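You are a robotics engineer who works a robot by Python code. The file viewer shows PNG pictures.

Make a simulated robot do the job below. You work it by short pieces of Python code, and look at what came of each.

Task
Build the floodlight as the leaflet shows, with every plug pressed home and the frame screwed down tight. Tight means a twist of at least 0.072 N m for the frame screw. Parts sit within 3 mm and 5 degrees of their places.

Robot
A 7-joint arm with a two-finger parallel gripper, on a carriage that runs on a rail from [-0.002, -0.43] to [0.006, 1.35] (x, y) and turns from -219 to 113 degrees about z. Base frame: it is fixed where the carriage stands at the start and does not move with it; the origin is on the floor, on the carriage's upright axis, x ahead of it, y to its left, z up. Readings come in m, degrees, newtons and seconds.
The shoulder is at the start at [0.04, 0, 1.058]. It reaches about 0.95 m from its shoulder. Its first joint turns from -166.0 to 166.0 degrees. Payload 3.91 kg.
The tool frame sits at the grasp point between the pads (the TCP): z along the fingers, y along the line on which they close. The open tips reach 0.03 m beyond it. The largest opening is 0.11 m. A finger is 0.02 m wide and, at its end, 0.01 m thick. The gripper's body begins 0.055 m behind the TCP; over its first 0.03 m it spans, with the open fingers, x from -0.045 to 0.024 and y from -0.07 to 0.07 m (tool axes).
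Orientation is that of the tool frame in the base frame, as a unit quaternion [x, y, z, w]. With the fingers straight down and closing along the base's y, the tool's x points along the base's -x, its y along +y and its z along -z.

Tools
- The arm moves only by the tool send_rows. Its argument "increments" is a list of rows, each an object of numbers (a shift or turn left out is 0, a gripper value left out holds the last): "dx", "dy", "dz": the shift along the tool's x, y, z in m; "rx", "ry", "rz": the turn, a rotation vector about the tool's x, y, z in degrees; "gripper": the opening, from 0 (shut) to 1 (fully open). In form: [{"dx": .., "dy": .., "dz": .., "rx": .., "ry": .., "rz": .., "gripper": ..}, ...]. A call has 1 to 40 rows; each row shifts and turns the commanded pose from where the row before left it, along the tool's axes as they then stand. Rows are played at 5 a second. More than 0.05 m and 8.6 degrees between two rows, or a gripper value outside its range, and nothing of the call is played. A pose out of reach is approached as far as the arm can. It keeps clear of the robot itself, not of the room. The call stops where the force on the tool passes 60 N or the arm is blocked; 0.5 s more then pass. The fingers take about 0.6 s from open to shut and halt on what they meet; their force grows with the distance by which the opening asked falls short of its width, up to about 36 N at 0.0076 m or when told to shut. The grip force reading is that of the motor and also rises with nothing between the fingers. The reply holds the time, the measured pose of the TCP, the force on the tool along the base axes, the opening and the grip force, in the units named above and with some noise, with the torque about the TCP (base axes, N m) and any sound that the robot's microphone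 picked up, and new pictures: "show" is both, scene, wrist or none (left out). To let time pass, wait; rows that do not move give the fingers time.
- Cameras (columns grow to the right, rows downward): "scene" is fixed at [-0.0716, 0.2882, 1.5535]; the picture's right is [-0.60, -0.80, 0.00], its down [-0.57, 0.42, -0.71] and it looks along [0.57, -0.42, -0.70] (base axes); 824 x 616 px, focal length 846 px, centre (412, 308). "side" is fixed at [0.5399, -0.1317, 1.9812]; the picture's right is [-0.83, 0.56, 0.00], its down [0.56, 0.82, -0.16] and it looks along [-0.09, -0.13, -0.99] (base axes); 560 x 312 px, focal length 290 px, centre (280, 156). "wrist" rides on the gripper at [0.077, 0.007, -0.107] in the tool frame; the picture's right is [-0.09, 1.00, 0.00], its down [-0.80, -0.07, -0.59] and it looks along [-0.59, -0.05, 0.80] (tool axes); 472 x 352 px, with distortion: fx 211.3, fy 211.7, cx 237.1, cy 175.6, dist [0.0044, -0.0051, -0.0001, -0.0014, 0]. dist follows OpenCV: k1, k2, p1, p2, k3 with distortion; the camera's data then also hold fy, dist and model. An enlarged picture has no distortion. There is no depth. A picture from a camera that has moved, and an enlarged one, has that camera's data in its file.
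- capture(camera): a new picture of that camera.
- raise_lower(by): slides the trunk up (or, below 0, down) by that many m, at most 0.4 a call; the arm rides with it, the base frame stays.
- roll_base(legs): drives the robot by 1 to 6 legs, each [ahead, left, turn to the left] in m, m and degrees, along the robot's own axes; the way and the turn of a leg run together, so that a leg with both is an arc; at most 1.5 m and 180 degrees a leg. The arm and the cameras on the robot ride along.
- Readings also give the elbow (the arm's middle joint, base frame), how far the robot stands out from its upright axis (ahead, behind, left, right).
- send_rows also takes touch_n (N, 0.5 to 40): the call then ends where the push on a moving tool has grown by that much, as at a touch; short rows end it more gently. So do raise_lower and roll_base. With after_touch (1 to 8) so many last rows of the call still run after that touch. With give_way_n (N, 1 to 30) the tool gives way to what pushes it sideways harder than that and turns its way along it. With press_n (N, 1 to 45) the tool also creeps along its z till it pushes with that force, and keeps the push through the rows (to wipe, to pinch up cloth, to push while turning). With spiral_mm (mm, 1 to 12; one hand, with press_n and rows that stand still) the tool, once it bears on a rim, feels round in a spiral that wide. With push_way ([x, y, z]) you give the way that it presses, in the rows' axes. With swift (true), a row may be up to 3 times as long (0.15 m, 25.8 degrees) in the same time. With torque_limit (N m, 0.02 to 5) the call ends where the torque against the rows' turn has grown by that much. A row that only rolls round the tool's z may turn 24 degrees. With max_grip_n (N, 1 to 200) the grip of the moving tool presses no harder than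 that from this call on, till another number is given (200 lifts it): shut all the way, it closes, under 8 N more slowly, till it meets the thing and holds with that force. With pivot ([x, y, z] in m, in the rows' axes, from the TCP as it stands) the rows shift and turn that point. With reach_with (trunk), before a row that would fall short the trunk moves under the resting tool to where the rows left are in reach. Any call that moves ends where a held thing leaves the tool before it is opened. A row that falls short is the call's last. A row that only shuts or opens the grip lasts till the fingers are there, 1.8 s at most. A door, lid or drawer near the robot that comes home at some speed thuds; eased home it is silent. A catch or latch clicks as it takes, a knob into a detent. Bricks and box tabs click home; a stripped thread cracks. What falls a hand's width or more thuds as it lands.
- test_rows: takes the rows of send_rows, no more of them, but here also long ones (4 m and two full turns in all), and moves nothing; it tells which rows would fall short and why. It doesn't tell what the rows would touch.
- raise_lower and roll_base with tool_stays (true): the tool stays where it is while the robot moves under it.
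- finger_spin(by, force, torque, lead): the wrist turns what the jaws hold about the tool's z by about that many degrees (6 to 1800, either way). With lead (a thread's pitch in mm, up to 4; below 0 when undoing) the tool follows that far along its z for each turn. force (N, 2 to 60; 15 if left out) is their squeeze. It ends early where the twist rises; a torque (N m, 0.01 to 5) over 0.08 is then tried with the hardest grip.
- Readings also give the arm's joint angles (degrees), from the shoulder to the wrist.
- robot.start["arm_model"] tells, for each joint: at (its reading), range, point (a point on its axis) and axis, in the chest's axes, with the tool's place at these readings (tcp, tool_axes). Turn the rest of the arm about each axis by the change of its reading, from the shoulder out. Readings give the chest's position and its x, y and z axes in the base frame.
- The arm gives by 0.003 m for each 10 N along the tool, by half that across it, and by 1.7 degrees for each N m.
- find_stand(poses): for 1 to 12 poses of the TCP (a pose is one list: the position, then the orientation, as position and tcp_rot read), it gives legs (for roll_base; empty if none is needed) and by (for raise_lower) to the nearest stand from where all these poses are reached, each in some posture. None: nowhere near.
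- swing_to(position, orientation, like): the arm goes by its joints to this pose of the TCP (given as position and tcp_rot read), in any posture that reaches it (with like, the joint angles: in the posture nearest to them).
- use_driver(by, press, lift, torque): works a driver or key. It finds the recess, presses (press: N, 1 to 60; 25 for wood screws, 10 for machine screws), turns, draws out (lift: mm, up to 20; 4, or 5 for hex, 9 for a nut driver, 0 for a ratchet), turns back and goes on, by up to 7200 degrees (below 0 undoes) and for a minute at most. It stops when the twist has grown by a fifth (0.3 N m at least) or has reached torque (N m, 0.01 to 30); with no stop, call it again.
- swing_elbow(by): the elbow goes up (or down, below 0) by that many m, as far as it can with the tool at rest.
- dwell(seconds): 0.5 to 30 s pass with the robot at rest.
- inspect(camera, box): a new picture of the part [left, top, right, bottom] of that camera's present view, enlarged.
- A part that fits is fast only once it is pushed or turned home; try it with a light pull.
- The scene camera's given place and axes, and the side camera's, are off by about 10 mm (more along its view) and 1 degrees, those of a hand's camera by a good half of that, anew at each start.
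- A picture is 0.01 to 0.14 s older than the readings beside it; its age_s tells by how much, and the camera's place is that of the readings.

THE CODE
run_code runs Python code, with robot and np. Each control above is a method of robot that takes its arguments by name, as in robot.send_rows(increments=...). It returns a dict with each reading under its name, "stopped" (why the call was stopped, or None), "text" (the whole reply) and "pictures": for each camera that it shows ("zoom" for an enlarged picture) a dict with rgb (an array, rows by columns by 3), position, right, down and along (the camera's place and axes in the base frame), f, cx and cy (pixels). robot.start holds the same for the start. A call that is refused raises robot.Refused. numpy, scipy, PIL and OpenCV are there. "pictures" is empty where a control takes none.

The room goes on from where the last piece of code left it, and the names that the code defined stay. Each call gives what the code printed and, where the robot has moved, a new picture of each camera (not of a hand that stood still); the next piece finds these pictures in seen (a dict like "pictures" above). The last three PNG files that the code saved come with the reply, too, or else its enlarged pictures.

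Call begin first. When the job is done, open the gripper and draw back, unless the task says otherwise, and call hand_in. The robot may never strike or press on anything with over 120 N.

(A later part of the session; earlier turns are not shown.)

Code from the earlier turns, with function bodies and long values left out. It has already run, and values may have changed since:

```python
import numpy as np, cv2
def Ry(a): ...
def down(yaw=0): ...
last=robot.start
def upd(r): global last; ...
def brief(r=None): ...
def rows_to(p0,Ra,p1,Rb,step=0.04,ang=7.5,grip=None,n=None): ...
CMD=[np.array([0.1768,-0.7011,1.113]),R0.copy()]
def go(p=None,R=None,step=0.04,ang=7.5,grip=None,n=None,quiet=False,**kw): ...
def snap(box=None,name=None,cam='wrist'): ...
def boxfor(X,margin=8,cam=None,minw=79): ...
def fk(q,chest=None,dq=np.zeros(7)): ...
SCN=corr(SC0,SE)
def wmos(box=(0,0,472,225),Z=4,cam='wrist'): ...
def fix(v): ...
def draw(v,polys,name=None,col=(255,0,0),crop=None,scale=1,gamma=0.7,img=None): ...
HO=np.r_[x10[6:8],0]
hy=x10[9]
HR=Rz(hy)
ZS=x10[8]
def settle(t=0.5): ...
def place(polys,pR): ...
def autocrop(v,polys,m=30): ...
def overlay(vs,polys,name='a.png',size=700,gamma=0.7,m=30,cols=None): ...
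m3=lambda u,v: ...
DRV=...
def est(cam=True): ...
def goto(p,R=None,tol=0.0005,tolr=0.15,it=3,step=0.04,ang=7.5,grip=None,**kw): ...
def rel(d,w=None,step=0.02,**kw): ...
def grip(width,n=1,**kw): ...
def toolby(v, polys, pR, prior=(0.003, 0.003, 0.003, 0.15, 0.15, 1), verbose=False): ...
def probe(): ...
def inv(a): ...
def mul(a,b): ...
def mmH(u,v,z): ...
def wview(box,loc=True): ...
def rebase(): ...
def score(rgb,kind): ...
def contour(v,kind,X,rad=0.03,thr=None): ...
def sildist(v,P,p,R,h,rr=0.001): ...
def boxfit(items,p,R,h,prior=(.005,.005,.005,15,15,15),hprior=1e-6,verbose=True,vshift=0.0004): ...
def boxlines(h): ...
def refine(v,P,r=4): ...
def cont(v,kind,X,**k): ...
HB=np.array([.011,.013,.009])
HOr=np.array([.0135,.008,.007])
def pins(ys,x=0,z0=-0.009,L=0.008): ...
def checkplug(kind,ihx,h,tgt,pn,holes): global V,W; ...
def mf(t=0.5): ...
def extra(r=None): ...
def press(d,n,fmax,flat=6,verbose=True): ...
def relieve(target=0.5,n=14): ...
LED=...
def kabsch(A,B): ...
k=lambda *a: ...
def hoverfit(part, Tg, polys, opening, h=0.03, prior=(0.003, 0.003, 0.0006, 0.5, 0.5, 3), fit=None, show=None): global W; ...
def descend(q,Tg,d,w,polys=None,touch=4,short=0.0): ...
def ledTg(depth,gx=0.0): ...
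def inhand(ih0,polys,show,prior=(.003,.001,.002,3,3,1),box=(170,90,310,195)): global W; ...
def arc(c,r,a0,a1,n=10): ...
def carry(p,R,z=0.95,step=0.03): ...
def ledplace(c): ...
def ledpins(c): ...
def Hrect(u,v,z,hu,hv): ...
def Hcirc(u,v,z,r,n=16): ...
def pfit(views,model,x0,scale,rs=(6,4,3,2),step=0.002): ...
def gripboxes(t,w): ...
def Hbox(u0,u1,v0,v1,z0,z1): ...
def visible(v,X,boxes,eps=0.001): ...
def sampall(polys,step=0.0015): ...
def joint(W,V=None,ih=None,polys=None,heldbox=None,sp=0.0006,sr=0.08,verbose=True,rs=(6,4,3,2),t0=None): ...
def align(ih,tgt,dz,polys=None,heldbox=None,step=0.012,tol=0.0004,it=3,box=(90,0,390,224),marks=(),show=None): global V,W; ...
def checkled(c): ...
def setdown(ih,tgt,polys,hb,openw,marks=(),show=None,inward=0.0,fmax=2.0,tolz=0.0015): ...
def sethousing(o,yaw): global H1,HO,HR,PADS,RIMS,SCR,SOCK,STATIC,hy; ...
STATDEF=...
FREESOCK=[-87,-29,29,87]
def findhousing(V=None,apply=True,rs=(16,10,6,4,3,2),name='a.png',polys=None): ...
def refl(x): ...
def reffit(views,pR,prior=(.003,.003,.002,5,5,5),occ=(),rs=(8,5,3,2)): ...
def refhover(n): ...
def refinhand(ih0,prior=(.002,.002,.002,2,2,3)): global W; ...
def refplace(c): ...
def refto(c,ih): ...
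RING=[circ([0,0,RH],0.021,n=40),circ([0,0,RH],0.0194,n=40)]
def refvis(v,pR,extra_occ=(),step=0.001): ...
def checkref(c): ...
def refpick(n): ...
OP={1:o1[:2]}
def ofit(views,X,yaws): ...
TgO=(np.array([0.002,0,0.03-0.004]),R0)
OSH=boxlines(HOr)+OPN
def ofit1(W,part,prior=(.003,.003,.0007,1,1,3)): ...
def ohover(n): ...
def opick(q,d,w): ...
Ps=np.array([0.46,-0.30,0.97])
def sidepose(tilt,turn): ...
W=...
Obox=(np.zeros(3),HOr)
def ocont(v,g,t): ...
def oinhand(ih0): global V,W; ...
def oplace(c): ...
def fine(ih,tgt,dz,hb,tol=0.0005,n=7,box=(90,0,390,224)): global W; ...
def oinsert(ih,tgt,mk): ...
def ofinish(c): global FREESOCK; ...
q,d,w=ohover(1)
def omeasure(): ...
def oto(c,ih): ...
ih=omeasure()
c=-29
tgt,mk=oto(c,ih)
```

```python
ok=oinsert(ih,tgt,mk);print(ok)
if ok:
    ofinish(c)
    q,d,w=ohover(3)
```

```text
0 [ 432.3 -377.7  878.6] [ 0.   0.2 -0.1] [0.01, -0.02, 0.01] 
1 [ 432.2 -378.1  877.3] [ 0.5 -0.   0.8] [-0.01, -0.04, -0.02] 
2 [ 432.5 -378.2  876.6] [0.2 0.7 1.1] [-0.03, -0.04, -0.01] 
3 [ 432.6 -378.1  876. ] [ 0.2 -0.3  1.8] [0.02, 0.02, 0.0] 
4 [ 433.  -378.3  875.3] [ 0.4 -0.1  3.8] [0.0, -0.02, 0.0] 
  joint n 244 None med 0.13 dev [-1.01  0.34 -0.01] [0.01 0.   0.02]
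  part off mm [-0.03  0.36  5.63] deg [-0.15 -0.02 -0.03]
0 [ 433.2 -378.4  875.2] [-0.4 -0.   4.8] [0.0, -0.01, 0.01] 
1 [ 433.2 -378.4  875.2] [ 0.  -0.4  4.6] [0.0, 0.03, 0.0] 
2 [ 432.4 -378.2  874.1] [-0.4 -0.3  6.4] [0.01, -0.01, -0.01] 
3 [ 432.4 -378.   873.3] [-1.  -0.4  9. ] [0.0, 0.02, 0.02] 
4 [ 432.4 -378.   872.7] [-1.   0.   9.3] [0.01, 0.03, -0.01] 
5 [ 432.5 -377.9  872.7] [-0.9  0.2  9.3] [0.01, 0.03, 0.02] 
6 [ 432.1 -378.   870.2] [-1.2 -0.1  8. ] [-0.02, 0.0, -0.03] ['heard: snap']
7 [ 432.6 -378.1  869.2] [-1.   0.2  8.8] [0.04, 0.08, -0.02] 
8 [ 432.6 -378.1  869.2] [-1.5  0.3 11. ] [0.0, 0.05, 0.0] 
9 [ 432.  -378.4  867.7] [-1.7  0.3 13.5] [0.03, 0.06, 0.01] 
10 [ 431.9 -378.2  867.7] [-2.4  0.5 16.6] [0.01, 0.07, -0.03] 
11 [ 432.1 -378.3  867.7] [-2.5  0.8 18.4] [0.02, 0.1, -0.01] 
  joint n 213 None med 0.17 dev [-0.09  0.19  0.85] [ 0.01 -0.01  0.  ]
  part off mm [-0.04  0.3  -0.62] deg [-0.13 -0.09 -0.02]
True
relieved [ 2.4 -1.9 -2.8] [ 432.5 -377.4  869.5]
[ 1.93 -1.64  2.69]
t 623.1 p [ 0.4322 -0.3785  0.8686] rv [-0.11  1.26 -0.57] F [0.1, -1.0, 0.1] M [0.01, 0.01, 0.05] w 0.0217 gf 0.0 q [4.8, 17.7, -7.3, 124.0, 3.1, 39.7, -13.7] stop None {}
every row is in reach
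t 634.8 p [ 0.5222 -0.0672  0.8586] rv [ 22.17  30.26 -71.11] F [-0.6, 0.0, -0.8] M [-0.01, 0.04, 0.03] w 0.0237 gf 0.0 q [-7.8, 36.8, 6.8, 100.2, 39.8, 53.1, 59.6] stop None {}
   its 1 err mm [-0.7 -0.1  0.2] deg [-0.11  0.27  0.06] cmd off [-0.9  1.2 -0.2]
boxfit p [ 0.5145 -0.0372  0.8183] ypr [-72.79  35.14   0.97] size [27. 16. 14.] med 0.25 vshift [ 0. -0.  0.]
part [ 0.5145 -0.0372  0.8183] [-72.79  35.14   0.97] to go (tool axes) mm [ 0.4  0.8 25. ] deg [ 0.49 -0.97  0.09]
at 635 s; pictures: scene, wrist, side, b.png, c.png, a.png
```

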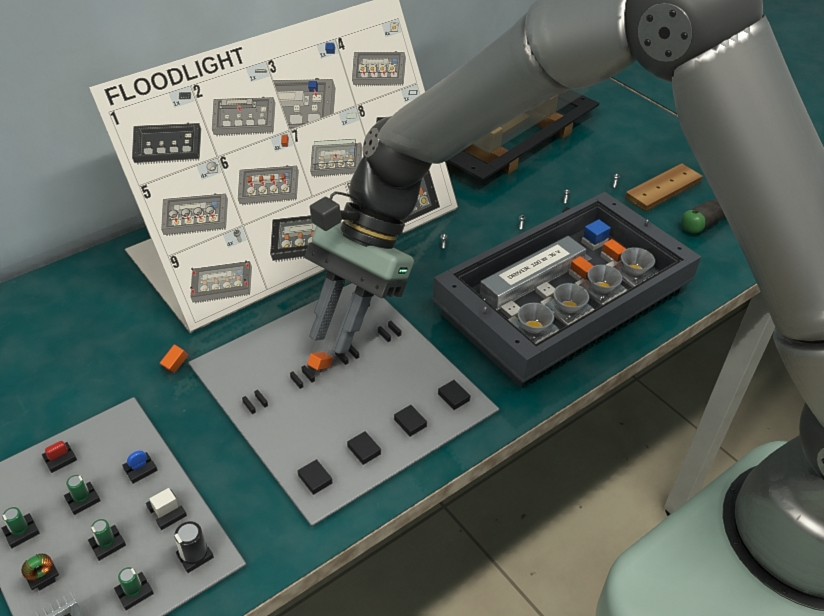

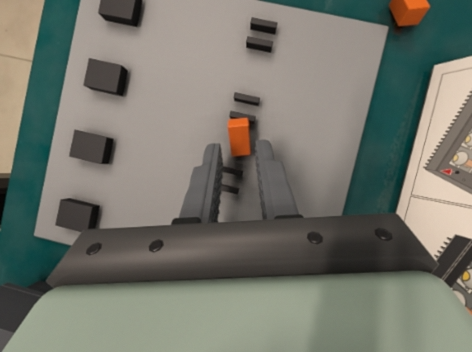

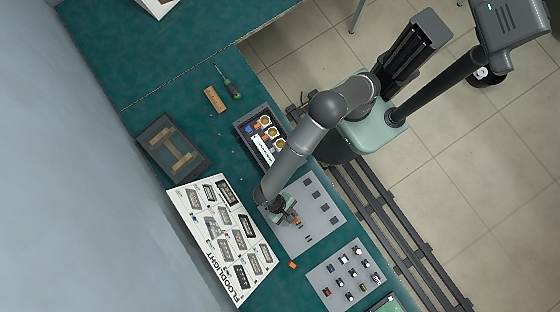

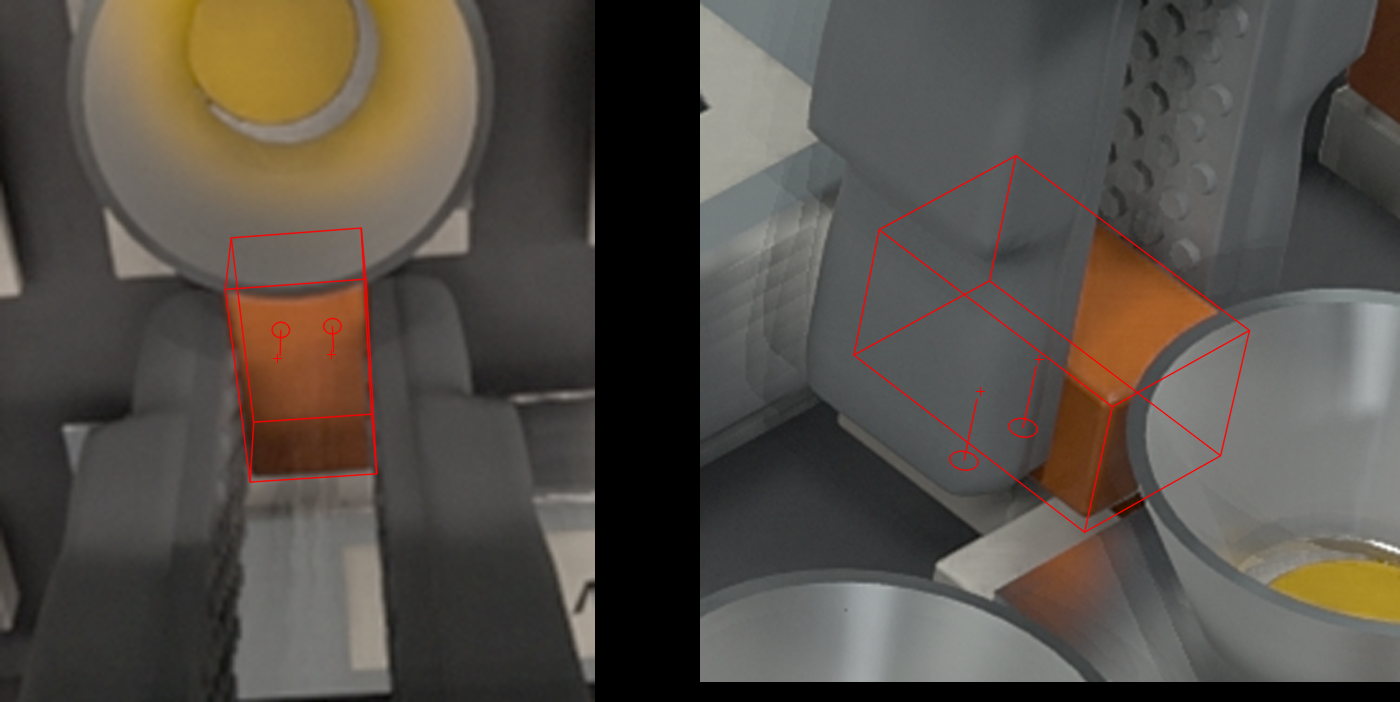

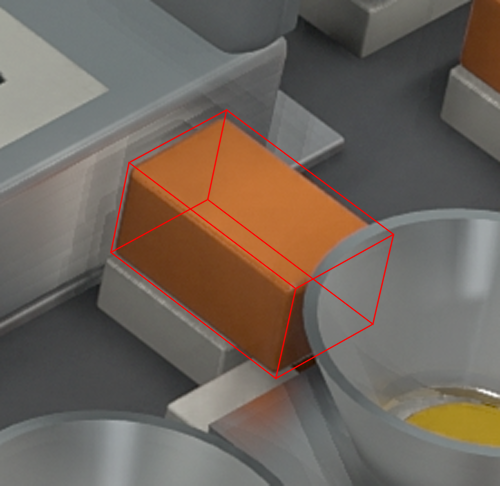

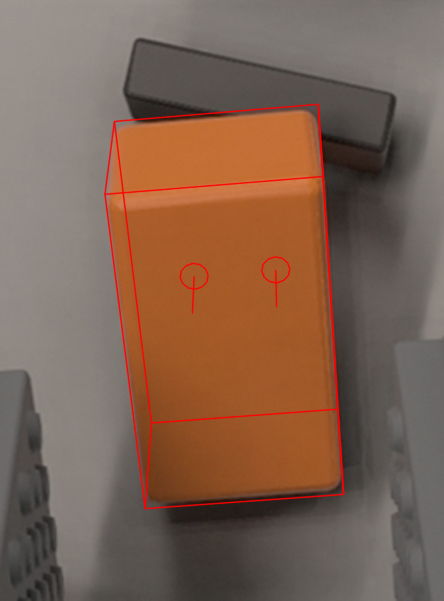

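```python
opick(q,d,w);ih=omeasure()
c=29;tgt,mk=oto(c,ih)
```

```text
t 636.7 p [ 0.5181 -0.0538  0.8373] rv [ 23.29  29.64 -70.73] F [1.1, 0.0, 0.0] M [-0.02, -0.01, 0.01] w 0.0237 gf 0.1 q [-8.4, 38.6, 8.1, 101.2, 41.6, 49.2, 57.6] stop None {}
   err mm [-0.6 -2.3 -0.8] deg [ 0.28  0.1  -0.03]
[-0.17, -0.44, -0.19]
left (tool axes) mm [-0.3  0.2 -0.5]
t 638.3 p [ 0.5181 -0.0539  0.8374] rv [ 23.29  29.64 -70.73] F [-0.1, -0.6, 0.1] M [0.0, 0.01, 0.0] w 0.0152 gf 13.8 q [-8.4, 38.6, 8.1, 101.2, 41.6, 49.2, 57.7] stop None {}
t 638.6 p [ 0.5181 -0.0539  0.8374] rv [ 23.29  29.64 -70.73] F [0.2, 0.0, -0.5] M [0.01, 0.01, 0.01] w 0.0149 gf 35.9 q [-8.4, 38.6, 8.1, 101.2, 41.6, 49.2, 57.7] stop None {}
  joint n 642 None med 0.13 dev [-0.15 -0.09 -0.  ] [ 0.    0.01 -0.01]
boxfit p [ 0.4477 -0.2904  0.9498] ypr [29.73  9.82 35.63] size [27. 16. 14.] med 0.72 vshift [ 0.1  0.1  0.  -0.1 -0.1 -0. ]
in hand [ 2.29    0.0706 25.1795] [0.0275 1.113  0.0193]
  joint n 344 None med 0.19 dev [-0.11  0.01 -0.17] [-0.    0.01 -0.04]
  part off mm [-0.68 -0.32  7.36] deg [ 0.21 -0.09  0.04]
  joint n 279 None med 0.14 dev [-0.49 -0.36 -0.3 ] [-0.01  0.01 -0.02]
  part off mm [ 0.59 -1.13 -1.4 ] deg [ 0.23 -0.05 -0.  ]
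  off [ 0.62 -1.11 -1.35]
  off [-0.2  -0.53 -0.41]
  off [-0.08 -0.75  1.61]
  off [-0.88  0.02  0.24]
  off [0.52 0.16 0.37]
  off [0.52 0.18 0.39]
  off [-0.28  0.8   0.27]
  off [-0.86 -0.07  0.31]
  off [0.56 0.2  0.27]
  joint n 203 None med 0.11 dev [ 0.03 -0.17 -0.13] [-0.    0.   -0.01]
  part off mm [0.55 0.19 0.27] deg [ 0.24 -0.09  0.  ]
at 664 s; pictures: scene, wrist, side, a.png, b.png
```

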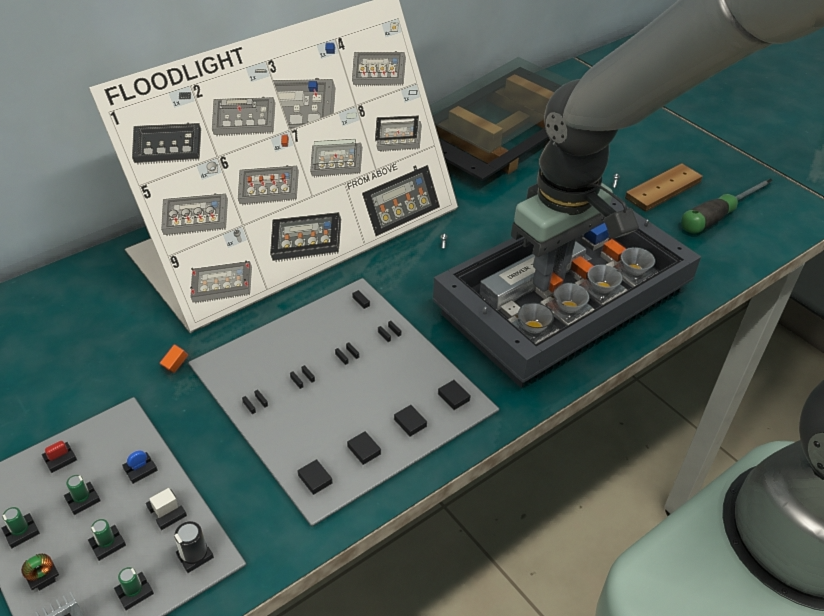

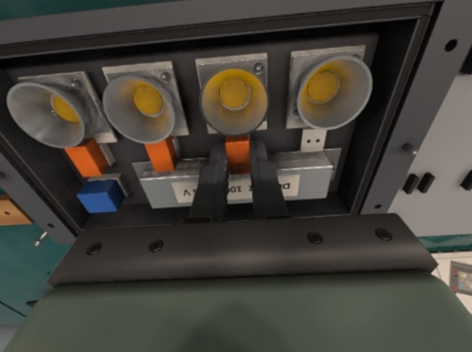

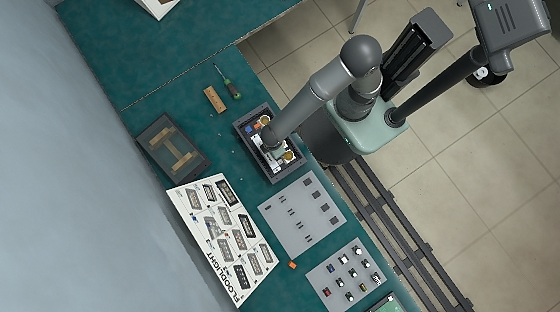

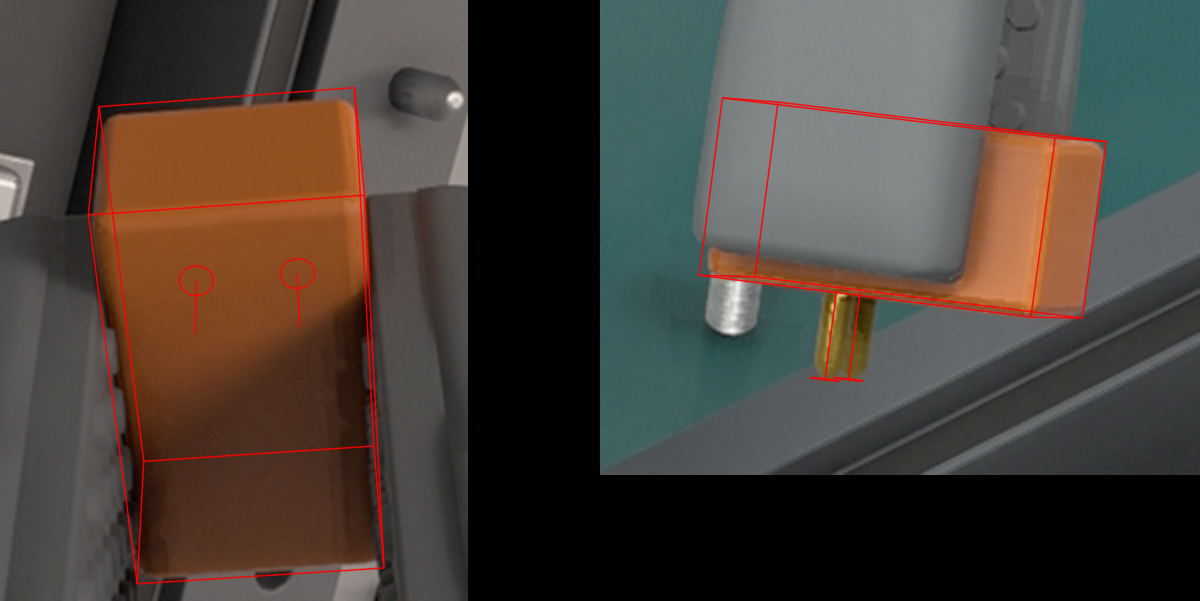

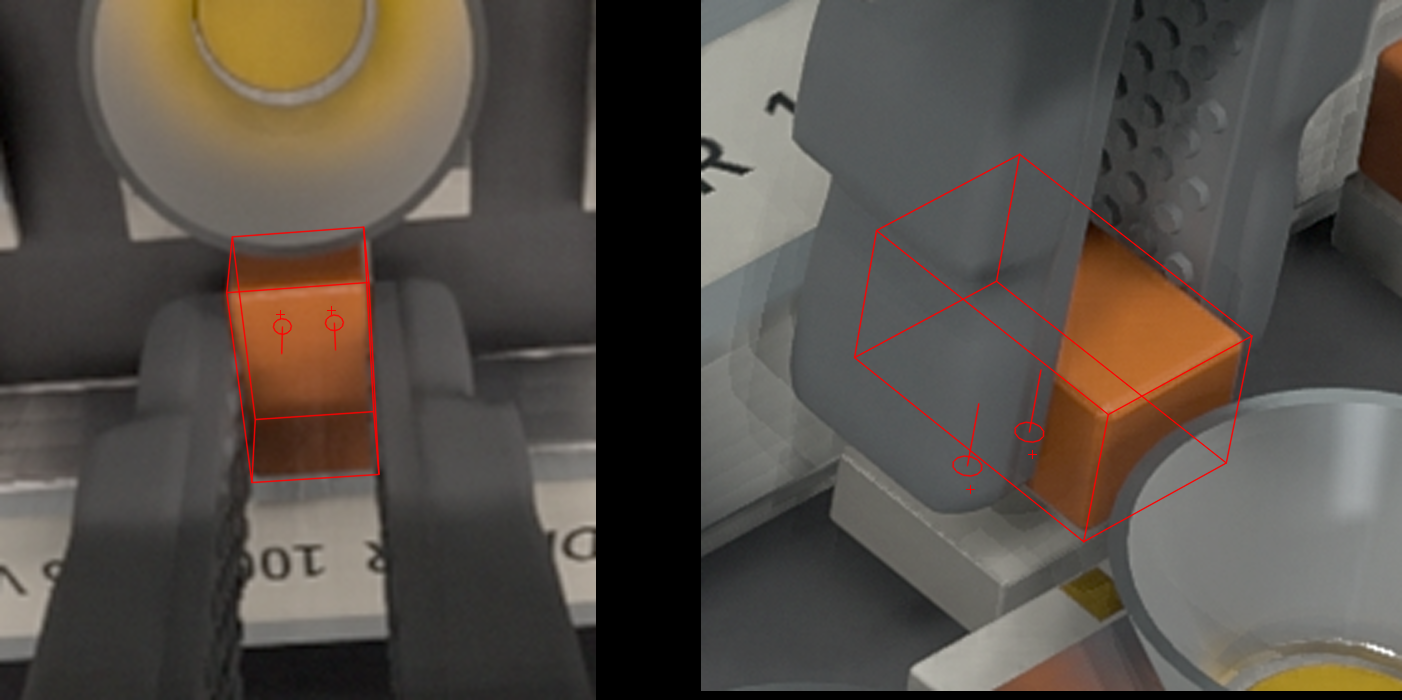

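```python
rel([-0.0002,0,0],quiet=True)
ok=oinsert(ih,tgt,mk);print(ok)
if ok:
    ofinish(c)
    t=mul(OP[4],TgO)
    print(robot.test_rows(increments=rows_to(*CMD,t[0]-t[1][:,2]*0.1,t[1]))['text'])
    print(robot.test_rows(increments=rows_to(*CMD,t[0],t[1]))['text'])
```

```text
0 [ 432.3 -319.6  877.3] [-0.2 -0.3  0. ] [0.0, 0.03, 0.0] 
1 [ 433.  -320.5  876.6] [-0.8  0.   0.2] [-0.01, 0.05, -0.02] 
2 [ 433.1 -320.4  875.5] [-0.2  0.1  0.7] [-0.02, -0.01, 0.01] 
3 [ 432.7 -320.3  875.4] [-0.1  0.2  2. ] [0.01, 0.03, 0.0] 
4 [ 432.7 -320.6  875.2] [ 2.  -1.7  1.6] [-0.08, -0.12, 0.0] 
5 [ 432.5 -319.7  874.2] [ 2.2 -1.1  4.1] [-0.09, -0.09, 0.02] 
  joint n 199 None med 0.13 dev [-0.24 -0.24  0.04] [-0.    0.   -0.02]
  part off mm [-0.2   0.36  5.47] deg [ 0.11 -0.24  0.  ]
0 [ 432.9 -319.8  873.3] [ 0.3 -0.3  6. ] [-0.01, -0.03, 0.01] 
1 [ 433.1 -319.6  873.1] [ 0.1 -0.3  7.4] [0.01, 0.0, -0.01] 
2 [ 432.6 -319.6  872.7] [-0.3 -0.5  7.8] [0.0, -0.02, -0.02] 
3 [ 433.  -319.2  871.8] [-0.2 -0.  10.2] [-0.02, 0.0, -0.01] 
4 [ 432.4 -319.8  869.3] [ 0.9 -0.3  8.1] [0.0, -0.03, -0.01] ['heard: snap']
5 [ 432.4 -319.8  869.3] [-0.1 -0.4  8.2] [0.02, -0.01, 0.0] 
6 [ 432.8 -320.2  868.1] [-0.1  0.2 10.2] [0.0, 0.03, 0.01] 
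7 [ 432.6 -319.7  868.1] [-0.3  0.2 10.6] [-0.03, -0.01, -0.04] 
8 [ 432.5 -320.4  867.8] [ 1.4  2.  13.6] [0.02, -0.03, -0.02] 
9 [ 431.4 -321.1  867.2] [ 0.6  2.  16.2] [0.08, 0.03, 0.0] 
10 [ 431.6 -321.   867.5] [-1.7 -0.  18.9] [-0.03, 0.07, 0.01] 
  joint n 179 None med 0.18 dev [0.61 0.69 0.59] [ 0.02 -0.   -0.03]
  part off mm [-0.16  0.03 -0.52] deg [ 0.22 -0.09  0.03]
True
relieved [ 1.   0.3 -3.2] [ 432.8 -320.7  867.9]
[-0.31  0.07 -0.66]
t 686.8 p [ 0.4325 -0.3209  0.8667] rv [ 0.23 -1.15 -0.34] F [0.0, -0.3, -0.8] M [0.02, 0.04, -0.01] w 0.0219 gf 0.0 q [5.0, 16.1, 1.9, 126.5, -0.5, 36.3, -2.4] stop None {}
would fall short: row 13 (row 13: the arm is stretched; short by 0.018 m and 3.0 degrees; no clear posture reaches the last pose from here; it does with the tool turned by [26.0, -13.0, 8.0] degrees about the base axes; with reach_with the robot looks for a place from which the rows are in reach)
every row is in reach
at 689 s; pictures: scene, wrist, side, b.png, c.png
```

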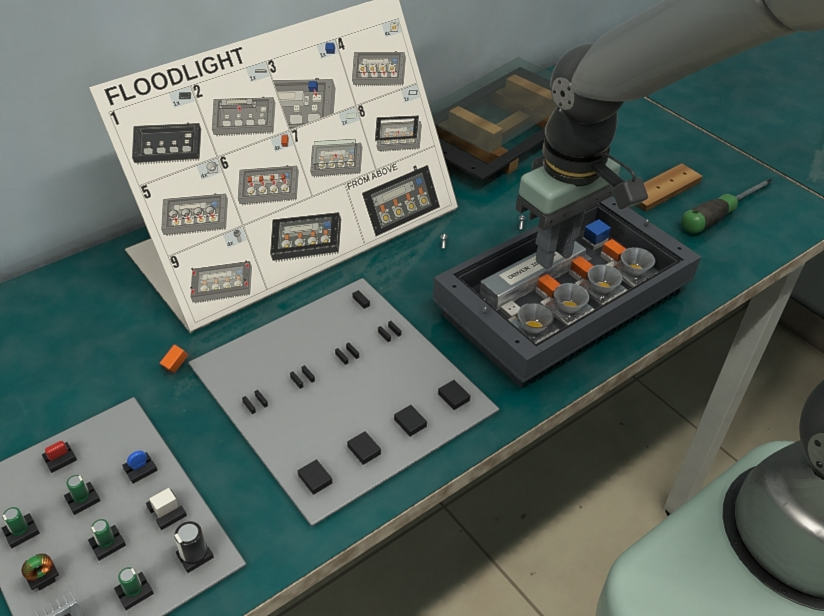

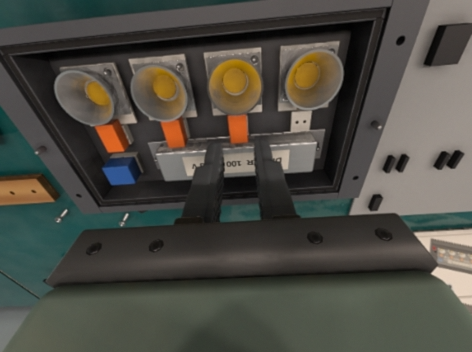

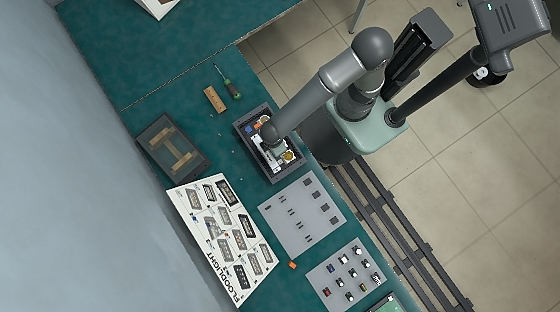

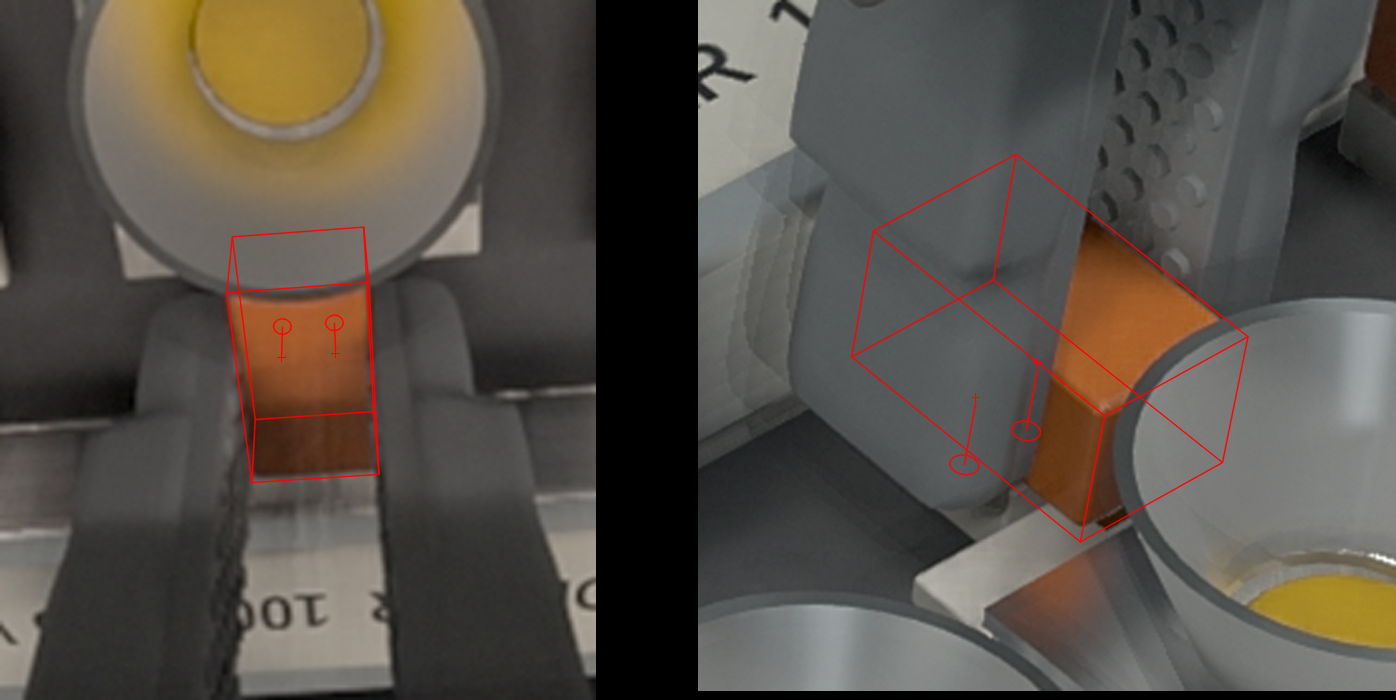

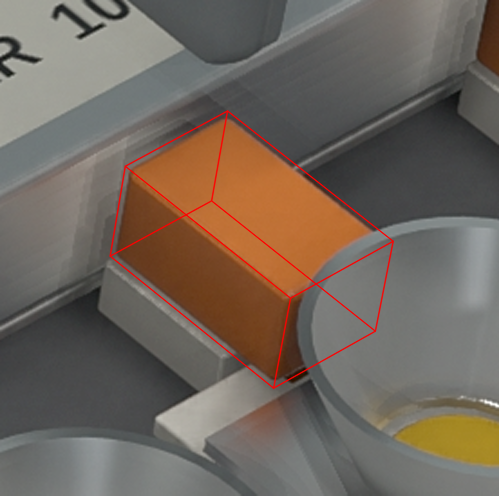

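```python
_fk0=fk
def fk(q,chest=None,dq=np.zeros(7)):
    p,R=_fk0(q,None,dq);Cx=np.array(last['chest axes'],float).T;U,_,Vt=np.linalg.svd(Cx);Cx=U@Vt
    return Cx@p+(0 if chest is None else chest),Cx@R
go(np.r_[CMD[0][:2],0.98],quiet=True)
upd(robot.roll_base(legs=[[0,0.12,0]]));print(last['chest position'],last['chest axes'],extra());rebase();brief();print(CMD[0])
q,d,w=ohover(4)
```

```text
[-0.0009, -0.179, 0.9806] [[1.0, 0.0014, 0.0], [-0.0014, 1.0, -0.0001], [0.0, 0.0001, 1.0]] []
t 691.9 p [ 0.4316 -0.2016  0.9802] rv [ 0.23 -1.03 -0.23] F [0.5, 0.5, 0.0] M [0.0, 0.01, 0.02] w 0.0219 gf 0.0 q [5.3, 4.9, 1.9, 119.3, 0.1, 54.7, -3.1] stop None {}
[ 0.4316 -0.2014  0.9799]
every row is in reach
t 700.2 p [0.6168 0.111  0.8608] rv [-14.21 -18.78 -72.9 ] F [0.1, 0.5, 0.3] M [-0.01, 0.0, -0.02] w 0.0239 gf 0.0 q [-38.7, 53.5, -11.1, 63.6, -13.0, 70.2, 110.7] stop None {}
   its 1 err mm [-0.4 -0.3  0.2] deg [-0.06  0.16 -0.03] cmd off [ 0.1  0.2 -0.9]
boxfit p [0.6227 0.0946 0.8118] ypr [-74.06 -21.85   0.04] size [27. 16. 14.] med 0.34 vshift [ 0. -0. -0.]
part [0.6227 0.0946 0.8118] [-74.06 -21.85   0.04] to go (tool axes) mm [ 0.5  1.1 25.8] deg [ 0.21 -0.15 -0.1 ]
at 700 s; pictures: scene, wrist, side, a.png
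```

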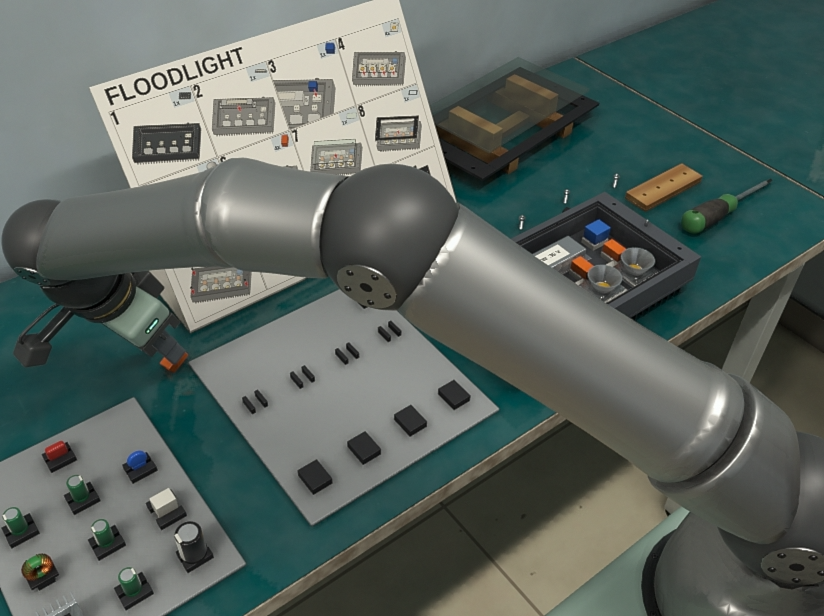

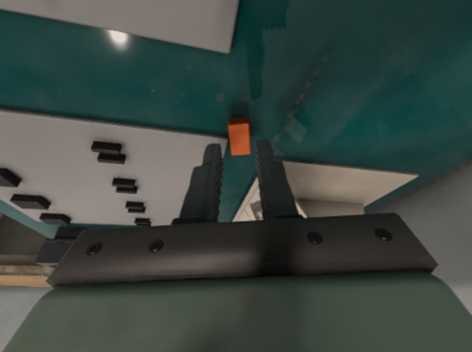

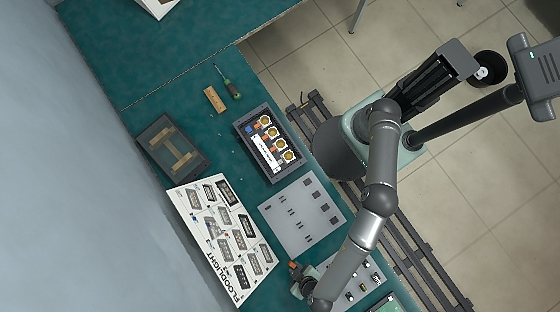

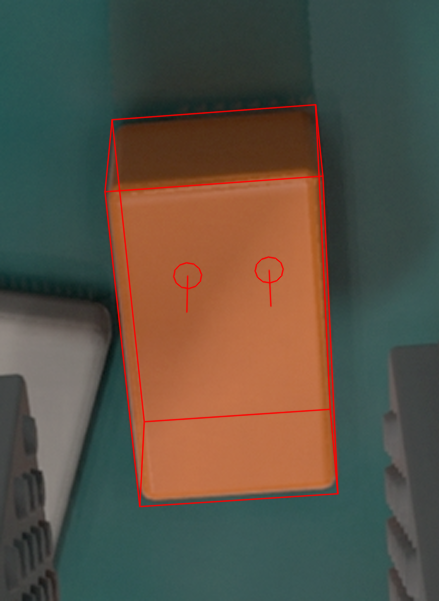

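```python
opick(q,d,w)
go([0.48,-0.1,0.98],down(-30),quiet=True,step=0.03)
upd(robot.roll_base(legs=[[0,-0.12,0]]));print(last['chest position'],extra());rebase()
ih=omeasure()
c=87;tgt,mk=oto(c,ih)
```

```text
t 702.2 p [0.6196 0.1003 0.8359] rv [-13.85 -18.67 -73.08] F [0.3, 0.2, -0.3] M [-0.03, 0.0, 0.0] w 0.0239 gf 0.0 q [-38.1, 54.6, -11.3, 65.7, -12.9, 66.4, 110.9] stop None {}
   err mm [-1.3 -2.2  0.3] deg [ 0.09  0.21 -0.01]
[0.54, -0.05, -0.34]
left (tool axes) mm [ 0.2  0.9 -0.9]
t 703.7 p [0.6195 0.1006 0.8362] rv [-13.85 -18.67 -73.08] F [-0.6, 1.1, -0.3] M [0.03, -0.02, -0.01] w 0.0154 gf 12.4 q [-38.1, 54.6, -11.2, 65.7, -12.9, 66.4, 110.9] stop None {}
t 704.2 p [0.6195 0.1006 0.8362] rv [-13.85 -18.67 -73.08] F [-0.3, -1.2, -0.6] M [0.01, -0.01, -0.02] w 0.0149 gf 35.4 q [-38.1, 54.6, -11.2, 65.7, -12.9, 66.4, 110.9] stop None {}
[-0.0004, -0.3003, 0.9811] []
  joint n 567 None med 0.13 dev [-0.09  0.87  0.41] [ 0.05  0.01 -0.02]
boxfit p [ 0.4485 -0.2886  0.9498] ypr [28.84  8.39 35.19] size [27. 16. 14.] med 0.76 vshift [ 0.1  0.1  0.  -0.1 -0.1 -0. ]
in hand [ 1.462   0.0663 25.7339] [-0.0462 -0.6337 -0.0106]
  joint n 353 None med 0.1 dev [-0.01  0.76  0.23] [ 0.01  0.01 -0.02]
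  part off mm [0.15 0.48 7.53] deg [ 0.01  0.02 -0.06]
  joint n 337 None med 0.08 dev [-0.78  0.94  0.24] [ 0.01  0.01 -0.02]
  part off mm [0.03 0.46 0.75] deg [-0.02  0.07 -0.06]
  off [0.07 0.44 0.79]
  off [ 0.04  0.5  -0.95]
  joint n 270 None med 0.08 dev [-0.09  0.67  0.16] [0.01 0.   0.  ]
  part off mm [ 0.05  0.49 -0.94] deg [ 0.02  0.01 -0.09]
at 725 s; pictures: scene, wrist, side, a.png, b.png
```

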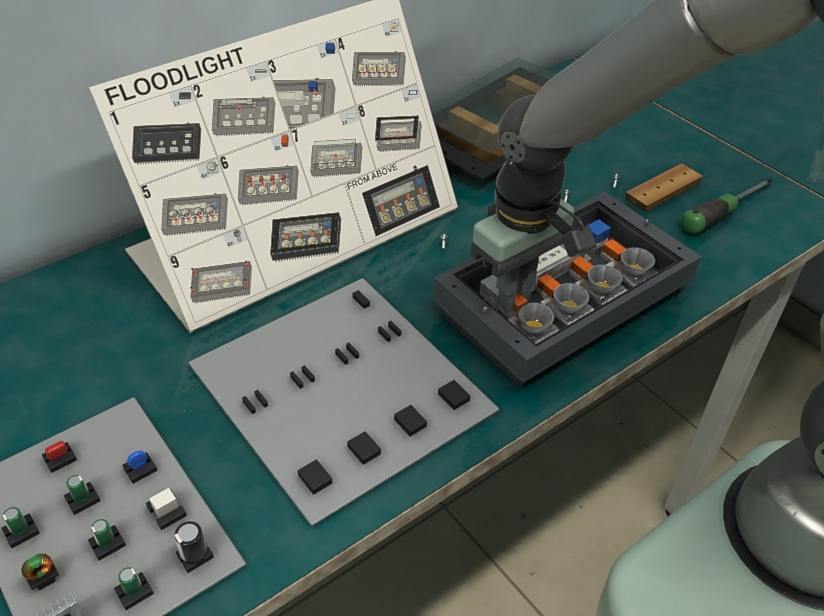

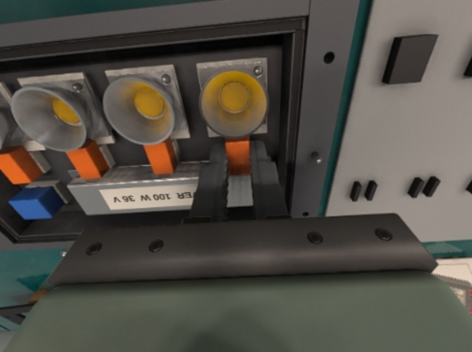

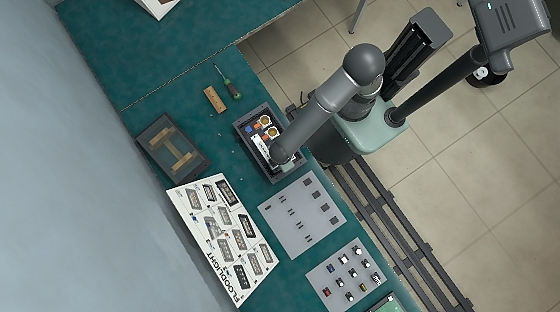

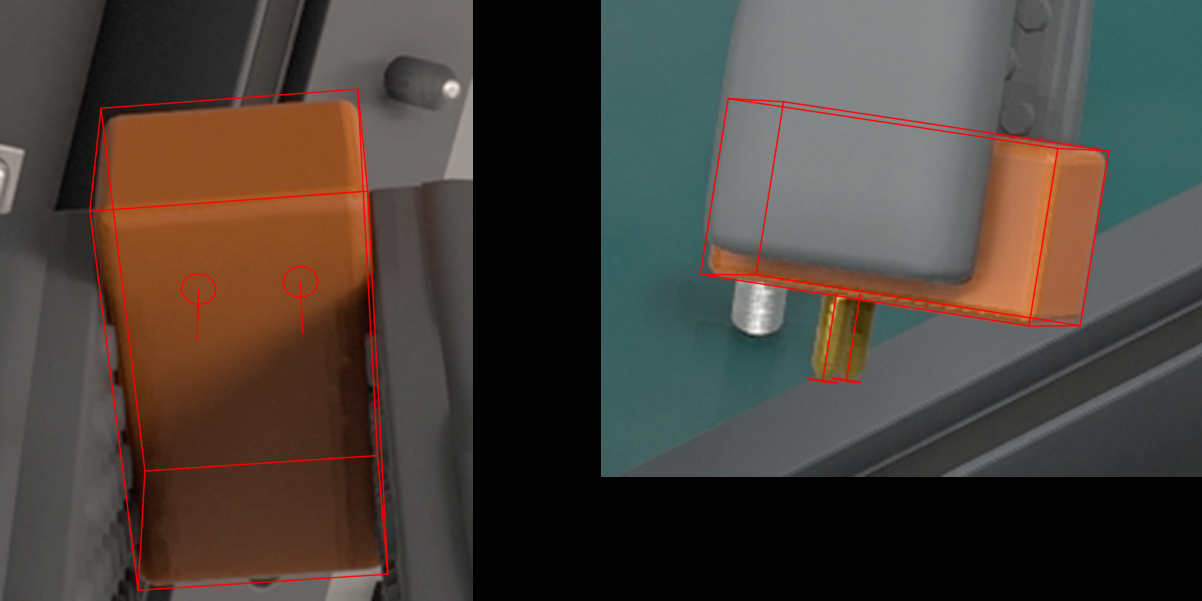

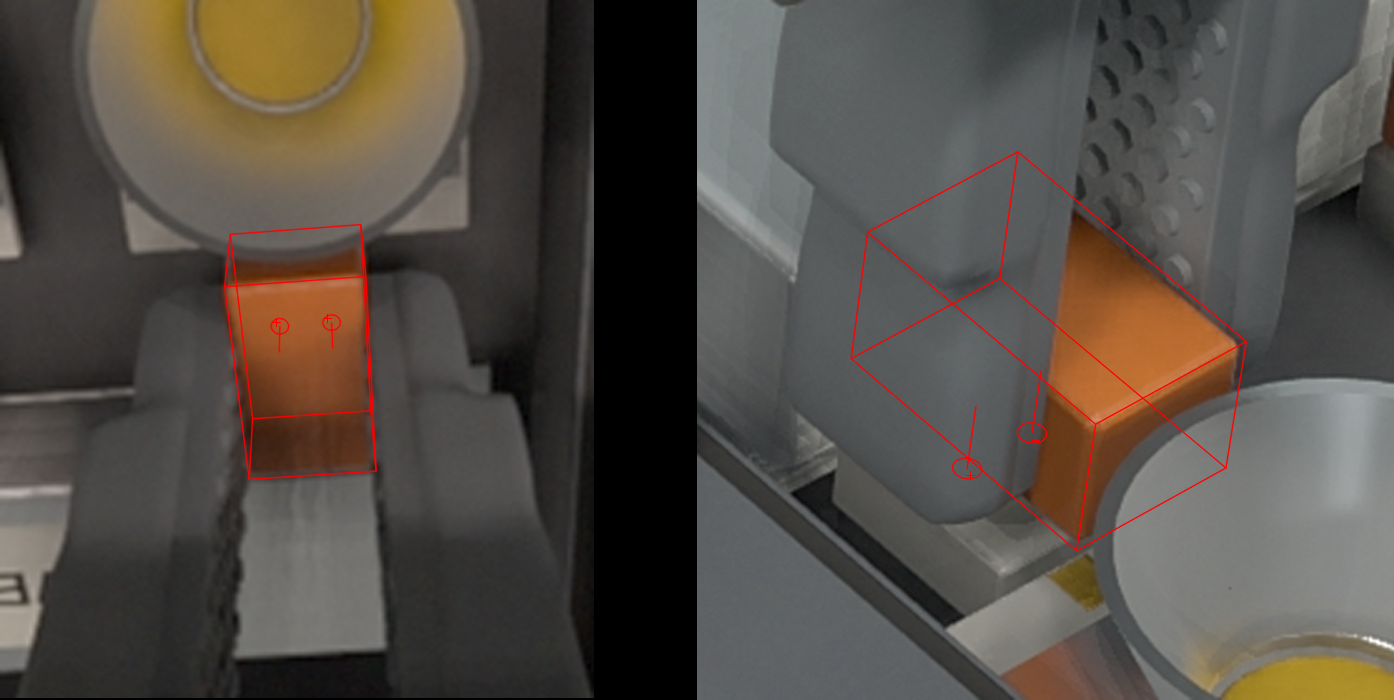

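```python
ok=oinsert(ih,tgt,mk);print(ok)
if ok:
    ofinish(c)
    go(np.r_[CMD[0][:2],0.96],quiet=True);grip(0.11)
    go([0.50,-0.35,0.97],down(0)@Ry(20));settle()
    I1=joint(wmos((60,0,420,225),4))
    P=sum([place(boxlines(HOr)[:1],oplace(c))+place(RING[:1],refplace(c))+place(LED[:2],ledplace(c)) for c in(-87,-29,29,87)],[])+place(boxlines(HB)[:1],(mmH(34,-92,ZS+.009),HR))+place(DRV[:2],(mmH(29,24,.8273),HR))
    draw(I1,P,'a.png')
```

```text
0 [ 433.6 -262.5  875.9] [0.2 0.4 1.1] [-0.02, -0.03, 0.01] 
1 [ 433.5 -262.5  875.3] [-0.1  0.1  1.6] [-0.02, -0.03, 0.03] 
2 [ 433.5 -263.2  874.2] [ 0.1 -0.2  3.6] [0.01, 0.05, 0.02] 
  joint n 264 None med 0.1 dev [-0.5   0.99  0.45] [ 0.01  0.   -0.01]
  part off mm [0.04 0.52 5.72] deg [-0.05  0.07 -0.07]
0 [ 434.2 -263.5  874.2] [-2.5  0.7  4.4] [0.02, 0.05, -0.02] 
1 [ 433.3 -263.2  874.1] [-1.9  1.   5.2] [0.08, 0.06, -0.03] 
2 [ 433.  -263.5  873. ] [-2.4  0.8  6.3] [0.05, 0.05, 0.02] 
3 [ 433.3 -263.3  873. ] [-1.2 -0.2  7.7] [0.02, 0.05, 0.01] 
4 [ 433.1 -262.9  871.8] [-1.  -0.4  9.1] [0.01, 0.03, 0.01] 
5 [ 433.  -262.4  871.6] [-1.5 -0.3 10.2] [0.01, 0.06, -0.01] 
6 [ 433.2 -262.6  870.2] [-0.7  0.   7.1] [-0.04, 0.03, 0.01] 
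7 [ 432.9 -262.6  869.4] [-0.4 -0.1  8.2] [-0.04, 0.03, 0.02] ['heard: snap']
8 [ 432.8 -262.9  868.5] [-1.2 -0.   8.5] [0.01, 0.05, 0.0] 
9 [ 432.8 -262.9  868.5] [-1.1  0.   9.9] [0.01, 0.05, 0.01] 
10 [ 432.7 -262.9  868.6] [-1.4 -0.5 12.7] [-0.04, 0.06, 0.04] 
11 [ 432.5 -263.   868.2] [-1.5 -0.3 15.6] [-0.02, 0.04, 0.04] 
12 [ 432.5 -263.   868.2] [-2.   0.  18.3] [-0.03, 0.07, 0.02] 
  joint n 249 None med 0.09 dev [0.33 0.48 0.32] [ 0.01  0.   -0.02]
  part off mm [ 0.02  0.11 -0.43] deg [ 0.   -0.   -0.05]
True
relieved [ 0.3  0.  -3.6] [ 432.9 -262.9  868.1]
[-0.34  0.36 -0.39]
t 747.3 p [ 0.4323 -0.2629  0.8683] rv [-0.11  0.69 -0.34] F [0.4, 0.1, -0.6] M [-0.05, -0.01, 0.0] w 0.022 gf 0.0 q [-4.1, 16.9, 1.2, 125.0, -0.4, 38.8, 6.1] stop None {}
t 751.2 p [ 0.4344 -0.2635  0.96  ] rv [ 0.    0.69 -0.46] F [-0.6, -0.7, 0.1] M [0.0, 0.01, -0.02] w 0.1096 gf 0.2 q [-3.9, 7.7, 1.2, 119.3, -0.1, 53.7, 5.8] stop None {}
t 752.8 p [ 0.4974 -0.347   0.9705] rv [ 0.   19.92  0.  ] F [-1.5, 0.0, -0.6] M [-0.03, 0.0, 0.0] w 0.1096 gf 0.2 q [3.5, 25.6, -2.6, 93.8, -0.8, 80.5, -5.7] stop None {}
   err mm [-2.6  3.   0.5] deg [ 0.   -0.08  0.  ]
  joint n 823 None med 0.17 dev [-0.48  0.12  0.14] [ 0.01  0.01 -0.01]
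at 753 s; pictures: scene, wrist, side, b.png, c.png, a.png
```

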